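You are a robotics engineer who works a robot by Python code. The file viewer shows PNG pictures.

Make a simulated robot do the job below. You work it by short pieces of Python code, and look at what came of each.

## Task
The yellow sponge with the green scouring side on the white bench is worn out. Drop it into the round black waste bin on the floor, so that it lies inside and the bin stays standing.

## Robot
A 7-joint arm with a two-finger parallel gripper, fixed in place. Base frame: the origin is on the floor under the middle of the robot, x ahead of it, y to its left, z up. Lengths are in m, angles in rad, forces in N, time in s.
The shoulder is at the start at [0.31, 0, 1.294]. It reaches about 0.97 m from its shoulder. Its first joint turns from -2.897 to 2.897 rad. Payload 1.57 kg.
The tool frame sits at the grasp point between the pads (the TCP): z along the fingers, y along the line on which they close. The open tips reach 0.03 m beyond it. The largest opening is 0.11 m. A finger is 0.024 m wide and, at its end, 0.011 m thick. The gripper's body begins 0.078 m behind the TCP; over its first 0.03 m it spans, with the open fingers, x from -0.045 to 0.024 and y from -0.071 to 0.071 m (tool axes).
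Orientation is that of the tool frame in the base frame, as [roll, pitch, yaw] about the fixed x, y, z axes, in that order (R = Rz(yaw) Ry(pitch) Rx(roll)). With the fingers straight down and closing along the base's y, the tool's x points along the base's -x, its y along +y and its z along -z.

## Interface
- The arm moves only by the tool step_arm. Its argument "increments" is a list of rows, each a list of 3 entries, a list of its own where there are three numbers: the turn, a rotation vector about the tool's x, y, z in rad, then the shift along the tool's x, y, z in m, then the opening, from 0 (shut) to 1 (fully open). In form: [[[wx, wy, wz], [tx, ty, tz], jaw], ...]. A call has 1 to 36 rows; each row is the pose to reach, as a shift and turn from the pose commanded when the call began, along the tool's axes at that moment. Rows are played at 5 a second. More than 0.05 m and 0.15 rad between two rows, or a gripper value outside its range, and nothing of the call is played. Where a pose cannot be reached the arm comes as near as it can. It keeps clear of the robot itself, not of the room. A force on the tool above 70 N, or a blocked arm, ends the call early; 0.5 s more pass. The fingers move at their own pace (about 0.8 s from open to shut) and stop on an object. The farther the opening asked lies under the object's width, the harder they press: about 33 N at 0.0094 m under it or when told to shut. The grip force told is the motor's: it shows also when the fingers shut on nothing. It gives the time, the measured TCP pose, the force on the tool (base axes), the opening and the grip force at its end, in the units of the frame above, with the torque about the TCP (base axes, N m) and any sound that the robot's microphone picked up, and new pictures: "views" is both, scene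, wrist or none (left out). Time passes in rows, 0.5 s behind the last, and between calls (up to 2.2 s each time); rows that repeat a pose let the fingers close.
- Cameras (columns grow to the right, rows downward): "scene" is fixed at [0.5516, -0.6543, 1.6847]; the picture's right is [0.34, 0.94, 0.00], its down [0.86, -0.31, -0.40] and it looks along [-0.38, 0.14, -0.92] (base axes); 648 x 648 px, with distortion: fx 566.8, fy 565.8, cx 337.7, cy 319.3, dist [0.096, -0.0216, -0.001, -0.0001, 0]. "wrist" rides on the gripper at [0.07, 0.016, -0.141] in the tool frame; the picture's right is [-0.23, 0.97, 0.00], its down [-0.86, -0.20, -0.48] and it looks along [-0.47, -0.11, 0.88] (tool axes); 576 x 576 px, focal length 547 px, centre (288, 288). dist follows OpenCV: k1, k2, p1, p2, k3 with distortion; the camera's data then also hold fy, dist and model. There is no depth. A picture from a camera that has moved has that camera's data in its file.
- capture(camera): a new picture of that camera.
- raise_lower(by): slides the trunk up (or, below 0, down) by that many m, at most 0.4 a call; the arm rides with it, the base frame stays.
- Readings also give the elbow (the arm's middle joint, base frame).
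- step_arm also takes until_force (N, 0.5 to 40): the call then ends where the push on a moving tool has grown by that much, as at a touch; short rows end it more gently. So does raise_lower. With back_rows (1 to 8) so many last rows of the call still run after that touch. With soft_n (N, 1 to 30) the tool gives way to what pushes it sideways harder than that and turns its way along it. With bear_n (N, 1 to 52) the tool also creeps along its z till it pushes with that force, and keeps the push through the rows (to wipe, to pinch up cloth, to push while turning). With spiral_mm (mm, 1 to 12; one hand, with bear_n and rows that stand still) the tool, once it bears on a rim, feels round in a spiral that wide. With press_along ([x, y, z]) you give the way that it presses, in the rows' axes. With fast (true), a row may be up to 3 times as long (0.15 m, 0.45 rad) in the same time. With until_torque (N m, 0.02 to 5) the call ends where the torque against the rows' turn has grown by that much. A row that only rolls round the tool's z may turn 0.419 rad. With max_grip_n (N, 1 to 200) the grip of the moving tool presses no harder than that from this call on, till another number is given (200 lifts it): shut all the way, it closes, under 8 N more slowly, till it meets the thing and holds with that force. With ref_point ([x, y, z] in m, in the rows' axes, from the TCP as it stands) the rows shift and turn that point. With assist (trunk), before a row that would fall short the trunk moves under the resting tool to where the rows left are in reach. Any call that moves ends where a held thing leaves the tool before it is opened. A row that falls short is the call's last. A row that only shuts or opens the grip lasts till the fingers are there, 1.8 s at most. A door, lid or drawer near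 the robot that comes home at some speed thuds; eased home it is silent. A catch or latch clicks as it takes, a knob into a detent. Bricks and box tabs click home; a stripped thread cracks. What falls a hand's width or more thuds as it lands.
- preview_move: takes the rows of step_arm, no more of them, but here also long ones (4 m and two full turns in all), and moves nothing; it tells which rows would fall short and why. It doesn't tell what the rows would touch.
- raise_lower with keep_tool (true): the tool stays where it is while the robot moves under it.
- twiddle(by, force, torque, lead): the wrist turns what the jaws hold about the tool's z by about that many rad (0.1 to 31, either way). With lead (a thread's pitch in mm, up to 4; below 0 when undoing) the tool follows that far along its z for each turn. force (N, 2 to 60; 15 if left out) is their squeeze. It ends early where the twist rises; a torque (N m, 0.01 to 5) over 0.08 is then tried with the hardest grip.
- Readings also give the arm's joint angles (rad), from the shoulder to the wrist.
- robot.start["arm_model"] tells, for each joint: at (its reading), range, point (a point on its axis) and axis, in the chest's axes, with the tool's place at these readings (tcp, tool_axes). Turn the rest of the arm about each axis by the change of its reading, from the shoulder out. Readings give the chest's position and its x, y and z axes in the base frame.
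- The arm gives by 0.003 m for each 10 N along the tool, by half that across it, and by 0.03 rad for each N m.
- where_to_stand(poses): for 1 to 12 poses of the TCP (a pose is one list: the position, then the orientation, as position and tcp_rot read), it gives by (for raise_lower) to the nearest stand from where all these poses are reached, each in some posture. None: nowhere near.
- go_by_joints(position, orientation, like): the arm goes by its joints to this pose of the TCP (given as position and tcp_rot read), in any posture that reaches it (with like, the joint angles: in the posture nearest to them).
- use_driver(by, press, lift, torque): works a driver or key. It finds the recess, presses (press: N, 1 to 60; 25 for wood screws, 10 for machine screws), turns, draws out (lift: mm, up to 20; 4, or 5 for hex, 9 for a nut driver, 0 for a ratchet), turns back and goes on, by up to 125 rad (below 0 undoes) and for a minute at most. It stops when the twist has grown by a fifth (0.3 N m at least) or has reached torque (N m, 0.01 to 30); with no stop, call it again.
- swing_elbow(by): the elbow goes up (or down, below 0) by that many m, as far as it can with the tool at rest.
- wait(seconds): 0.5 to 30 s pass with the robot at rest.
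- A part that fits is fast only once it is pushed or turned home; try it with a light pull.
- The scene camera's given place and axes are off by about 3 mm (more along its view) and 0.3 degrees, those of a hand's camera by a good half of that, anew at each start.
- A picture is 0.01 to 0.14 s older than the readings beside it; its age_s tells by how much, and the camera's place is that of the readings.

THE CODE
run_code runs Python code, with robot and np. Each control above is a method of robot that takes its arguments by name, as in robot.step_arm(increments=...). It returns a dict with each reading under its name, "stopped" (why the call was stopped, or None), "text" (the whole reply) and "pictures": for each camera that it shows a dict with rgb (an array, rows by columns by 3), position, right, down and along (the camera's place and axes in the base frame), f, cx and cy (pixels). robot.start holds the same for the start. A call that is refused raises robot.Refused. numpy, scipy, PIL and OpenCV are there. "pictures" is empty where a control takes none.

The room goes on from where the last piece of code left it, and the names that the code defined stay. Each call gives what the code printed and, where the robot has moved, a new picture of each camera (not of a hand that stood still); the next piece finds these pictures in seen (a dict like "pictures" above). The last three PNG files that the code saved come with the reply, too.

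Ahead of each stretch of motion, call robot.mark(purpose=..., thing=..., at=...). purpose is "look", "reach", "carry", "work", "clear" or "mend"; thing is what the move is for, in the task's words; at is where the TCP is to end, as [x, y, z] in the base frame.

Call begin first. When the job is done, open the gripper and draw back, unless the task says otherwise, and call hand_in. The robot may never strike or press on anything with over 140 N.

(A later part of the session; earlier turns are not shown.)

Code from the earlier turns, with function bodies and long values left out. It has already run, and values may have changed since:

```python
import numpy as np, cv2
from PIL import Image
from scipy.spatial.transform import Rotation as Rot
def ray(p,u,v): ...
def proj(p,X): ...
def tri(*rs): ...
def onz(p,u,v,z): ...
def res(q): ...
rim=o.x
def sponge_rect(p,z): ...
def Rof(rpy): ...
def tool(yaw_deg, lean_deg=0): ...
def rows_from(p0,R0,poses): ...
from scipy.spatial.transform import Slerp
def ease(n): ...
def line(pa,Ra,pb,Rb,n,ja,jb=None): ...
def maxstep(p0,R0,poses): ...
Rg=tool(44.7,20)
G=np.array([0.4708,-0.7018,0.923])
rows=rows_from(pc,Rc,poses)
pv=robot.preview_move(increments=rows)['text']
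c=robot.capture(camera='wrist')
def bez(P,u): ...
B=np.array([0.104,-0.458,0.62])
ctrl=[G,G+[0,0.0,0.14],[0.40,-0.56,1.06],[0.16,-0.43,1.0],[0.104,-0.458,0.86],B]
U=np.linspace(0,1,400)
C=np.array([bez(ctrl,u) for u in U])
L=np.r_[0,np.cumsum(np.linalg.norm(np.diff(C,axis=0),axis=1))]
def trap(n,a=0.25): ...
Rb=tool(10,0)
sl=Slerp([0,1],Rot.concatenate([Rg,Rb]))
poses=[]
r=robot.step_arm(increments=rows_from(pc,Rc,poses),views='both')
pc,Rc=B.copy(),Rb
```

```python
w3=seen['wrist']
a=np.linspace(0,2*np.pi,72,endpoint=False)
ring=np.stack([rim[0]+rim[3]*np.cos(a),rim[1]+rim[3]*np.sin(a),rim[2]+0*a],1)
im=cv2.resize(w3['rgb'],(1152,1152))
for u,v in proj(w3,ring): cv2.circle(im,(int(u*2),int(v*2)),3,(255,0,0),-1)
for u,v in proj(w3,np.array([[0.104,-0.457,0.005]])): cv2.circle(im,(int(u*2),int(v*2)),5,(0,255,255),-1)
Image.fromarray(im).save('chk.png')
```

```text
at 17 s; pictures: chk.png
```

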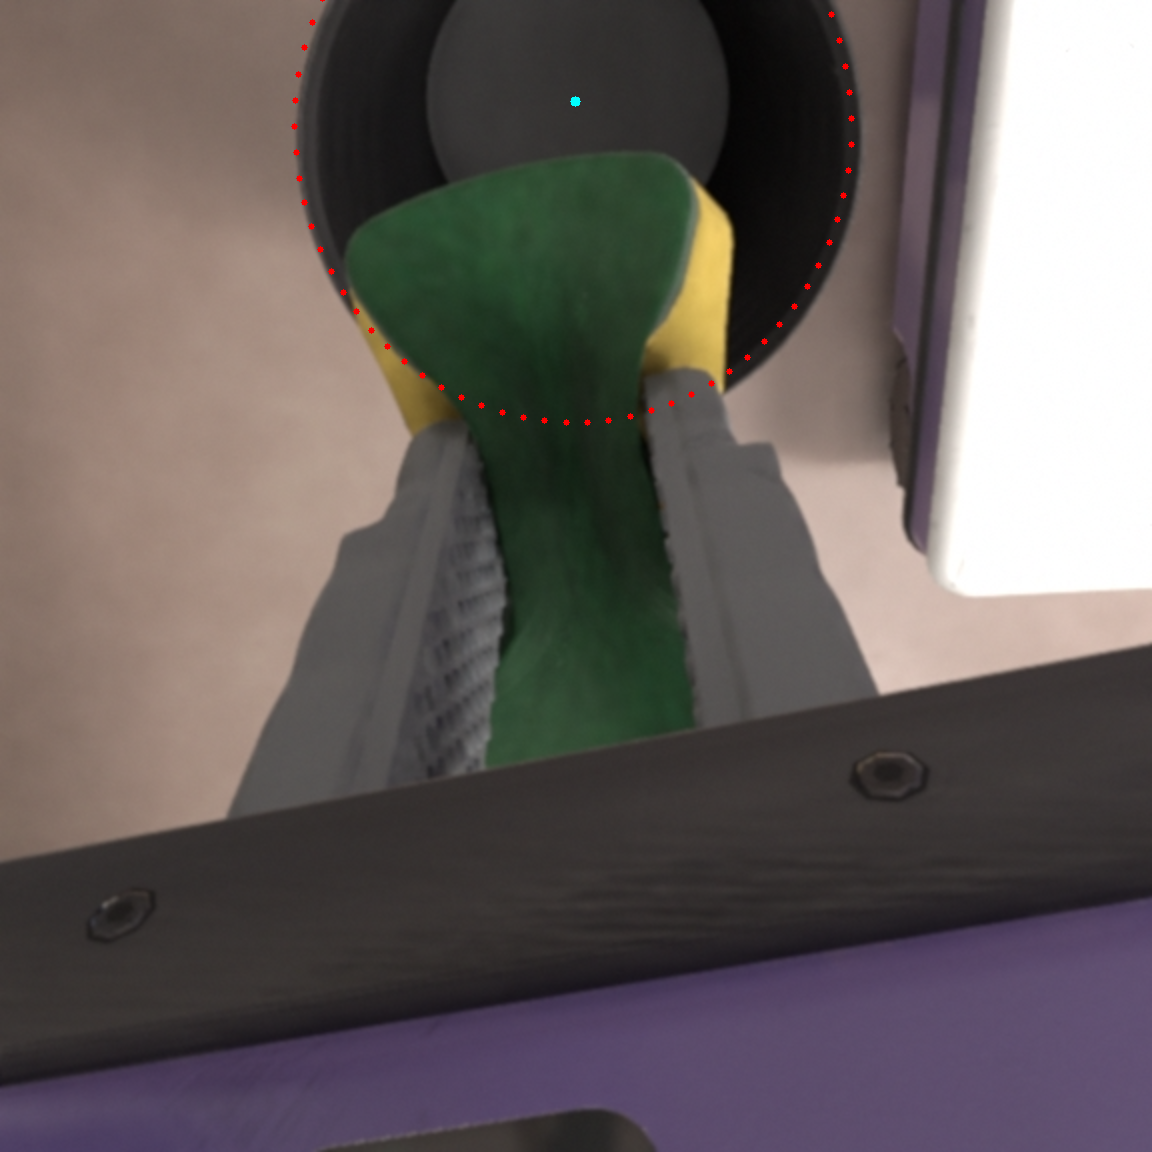

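```python
robot.mark(purpose='carry',thing='yellow sponge with the green scouring side',at=[0.104,-0.458,0.24])
r=robot.raise_lower(by=-0.38);print(r['text'],r['stopped'])
```

```text
clock: 22.1
position: [0.1056, -0.4583, 0.2412]
tcp_rot: [3.141, 0.002, -2.968]
force: [-0.8, 0.1, 0.0]
wrist_torque: [-0.03, -0.04, 0.02]
finger_gap: 0.027
gripper_force: 12.8
joint angles: [1.367, 0.949, 1.934, 1.059, 2.023, 1.005, 0.29]
elbow: [0.3368, -0.3029, 0.6821]
trunk travel left (down, up): [-0.089, 0.521]
chest position: [0.3099, -0.0016, 0.9134]
chest axes: [[1.0, 0.0, -0.0002], [0.0, 1.0, 0.0008], [0.0002, -0.0008, 1.0]] None
at 22 s; pictures: scene, wrist
```

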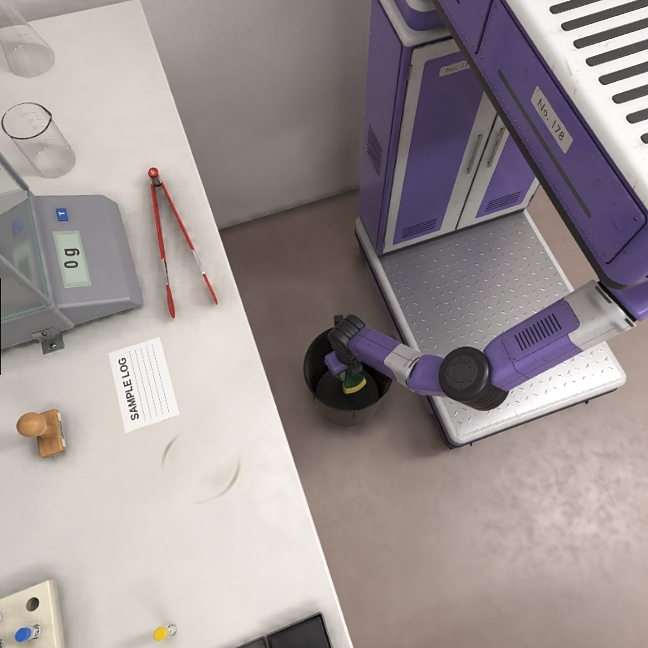

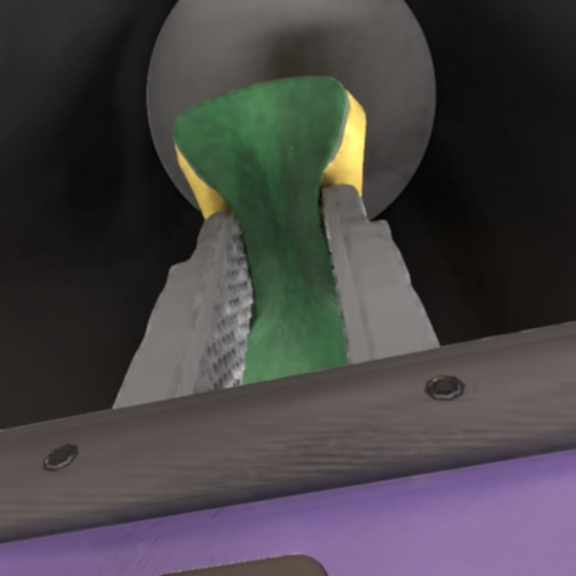

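```python
rows=[[[0,0,0],[0,0,0],1.0]]+[[[0,0,0],[0,0,-0.22*float(u)],1.0] for u in ease(9)]
pv=robot.preview_move(increments=rows)['text'];print(pv)
if 'every row' in pv:
    robot.mark(purpose='clear',thing='yellow sponge with the green scouring side',at=[0.105,-0.458,0.46])
    r=robot.step_arm(increments=rows,views='both');print(r['text'],r['stopped'])
```

```text
every row is in reach
clock: 24.9
position: [0.1042, -0.4576, 0.4595]
tcp_rot: [-3.141, 0.0, -2.968]
force: [-0.1, -0.3, 0.5]
wrist_torque: [0.02, 0.0, -0.02]
finger_gap: 0.1097
gripper_force: 0.0
joint angles: [1.178, 1.272, 1.838, 1.66, 1.902, 1.344, 0.051]
elbow: [0.4167, -0.3473, 0.7946]
joints allow a turn about the tool's z of: [2.967, -3.665]
trunk travel left (down, up): [-0.089, 0.521]
chest position: [0.3099, -0.0017, 0.9135]
chest axes: [[1.0, 0.0, -0.0002], [0.0, 1.0, 0.0009], [0.0002, -0.0009, 1.0]]
heard: thud None
at 25 s; pictures: scene, wrist
```

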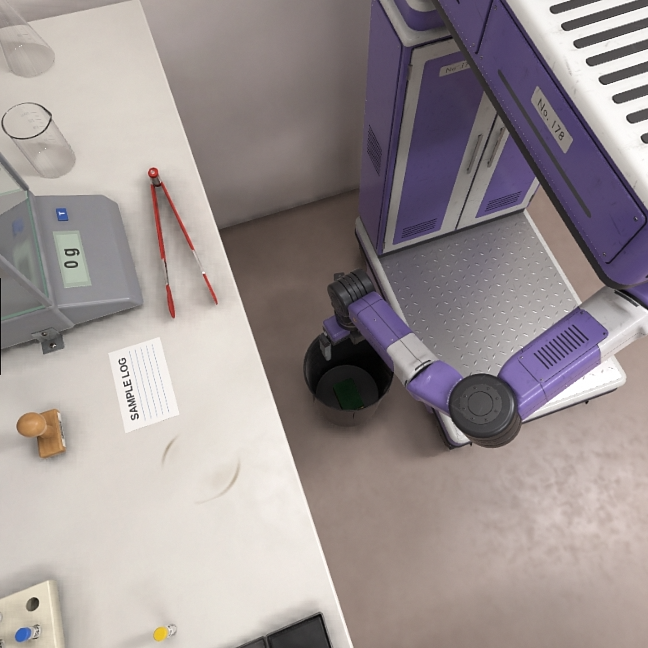

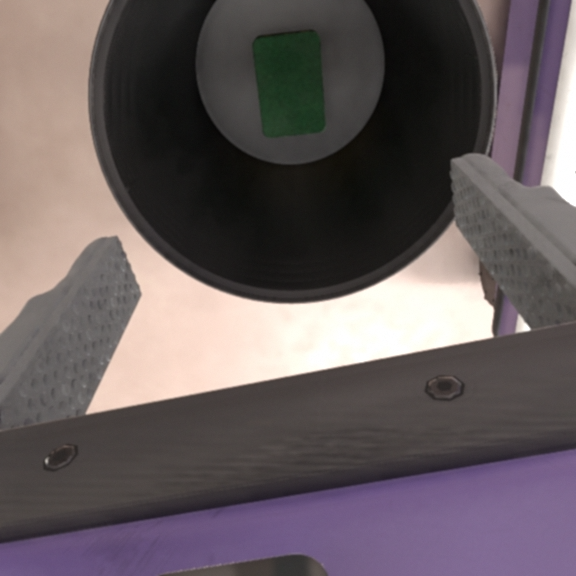

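Request:
hand_in()

```text
Handed in.
```

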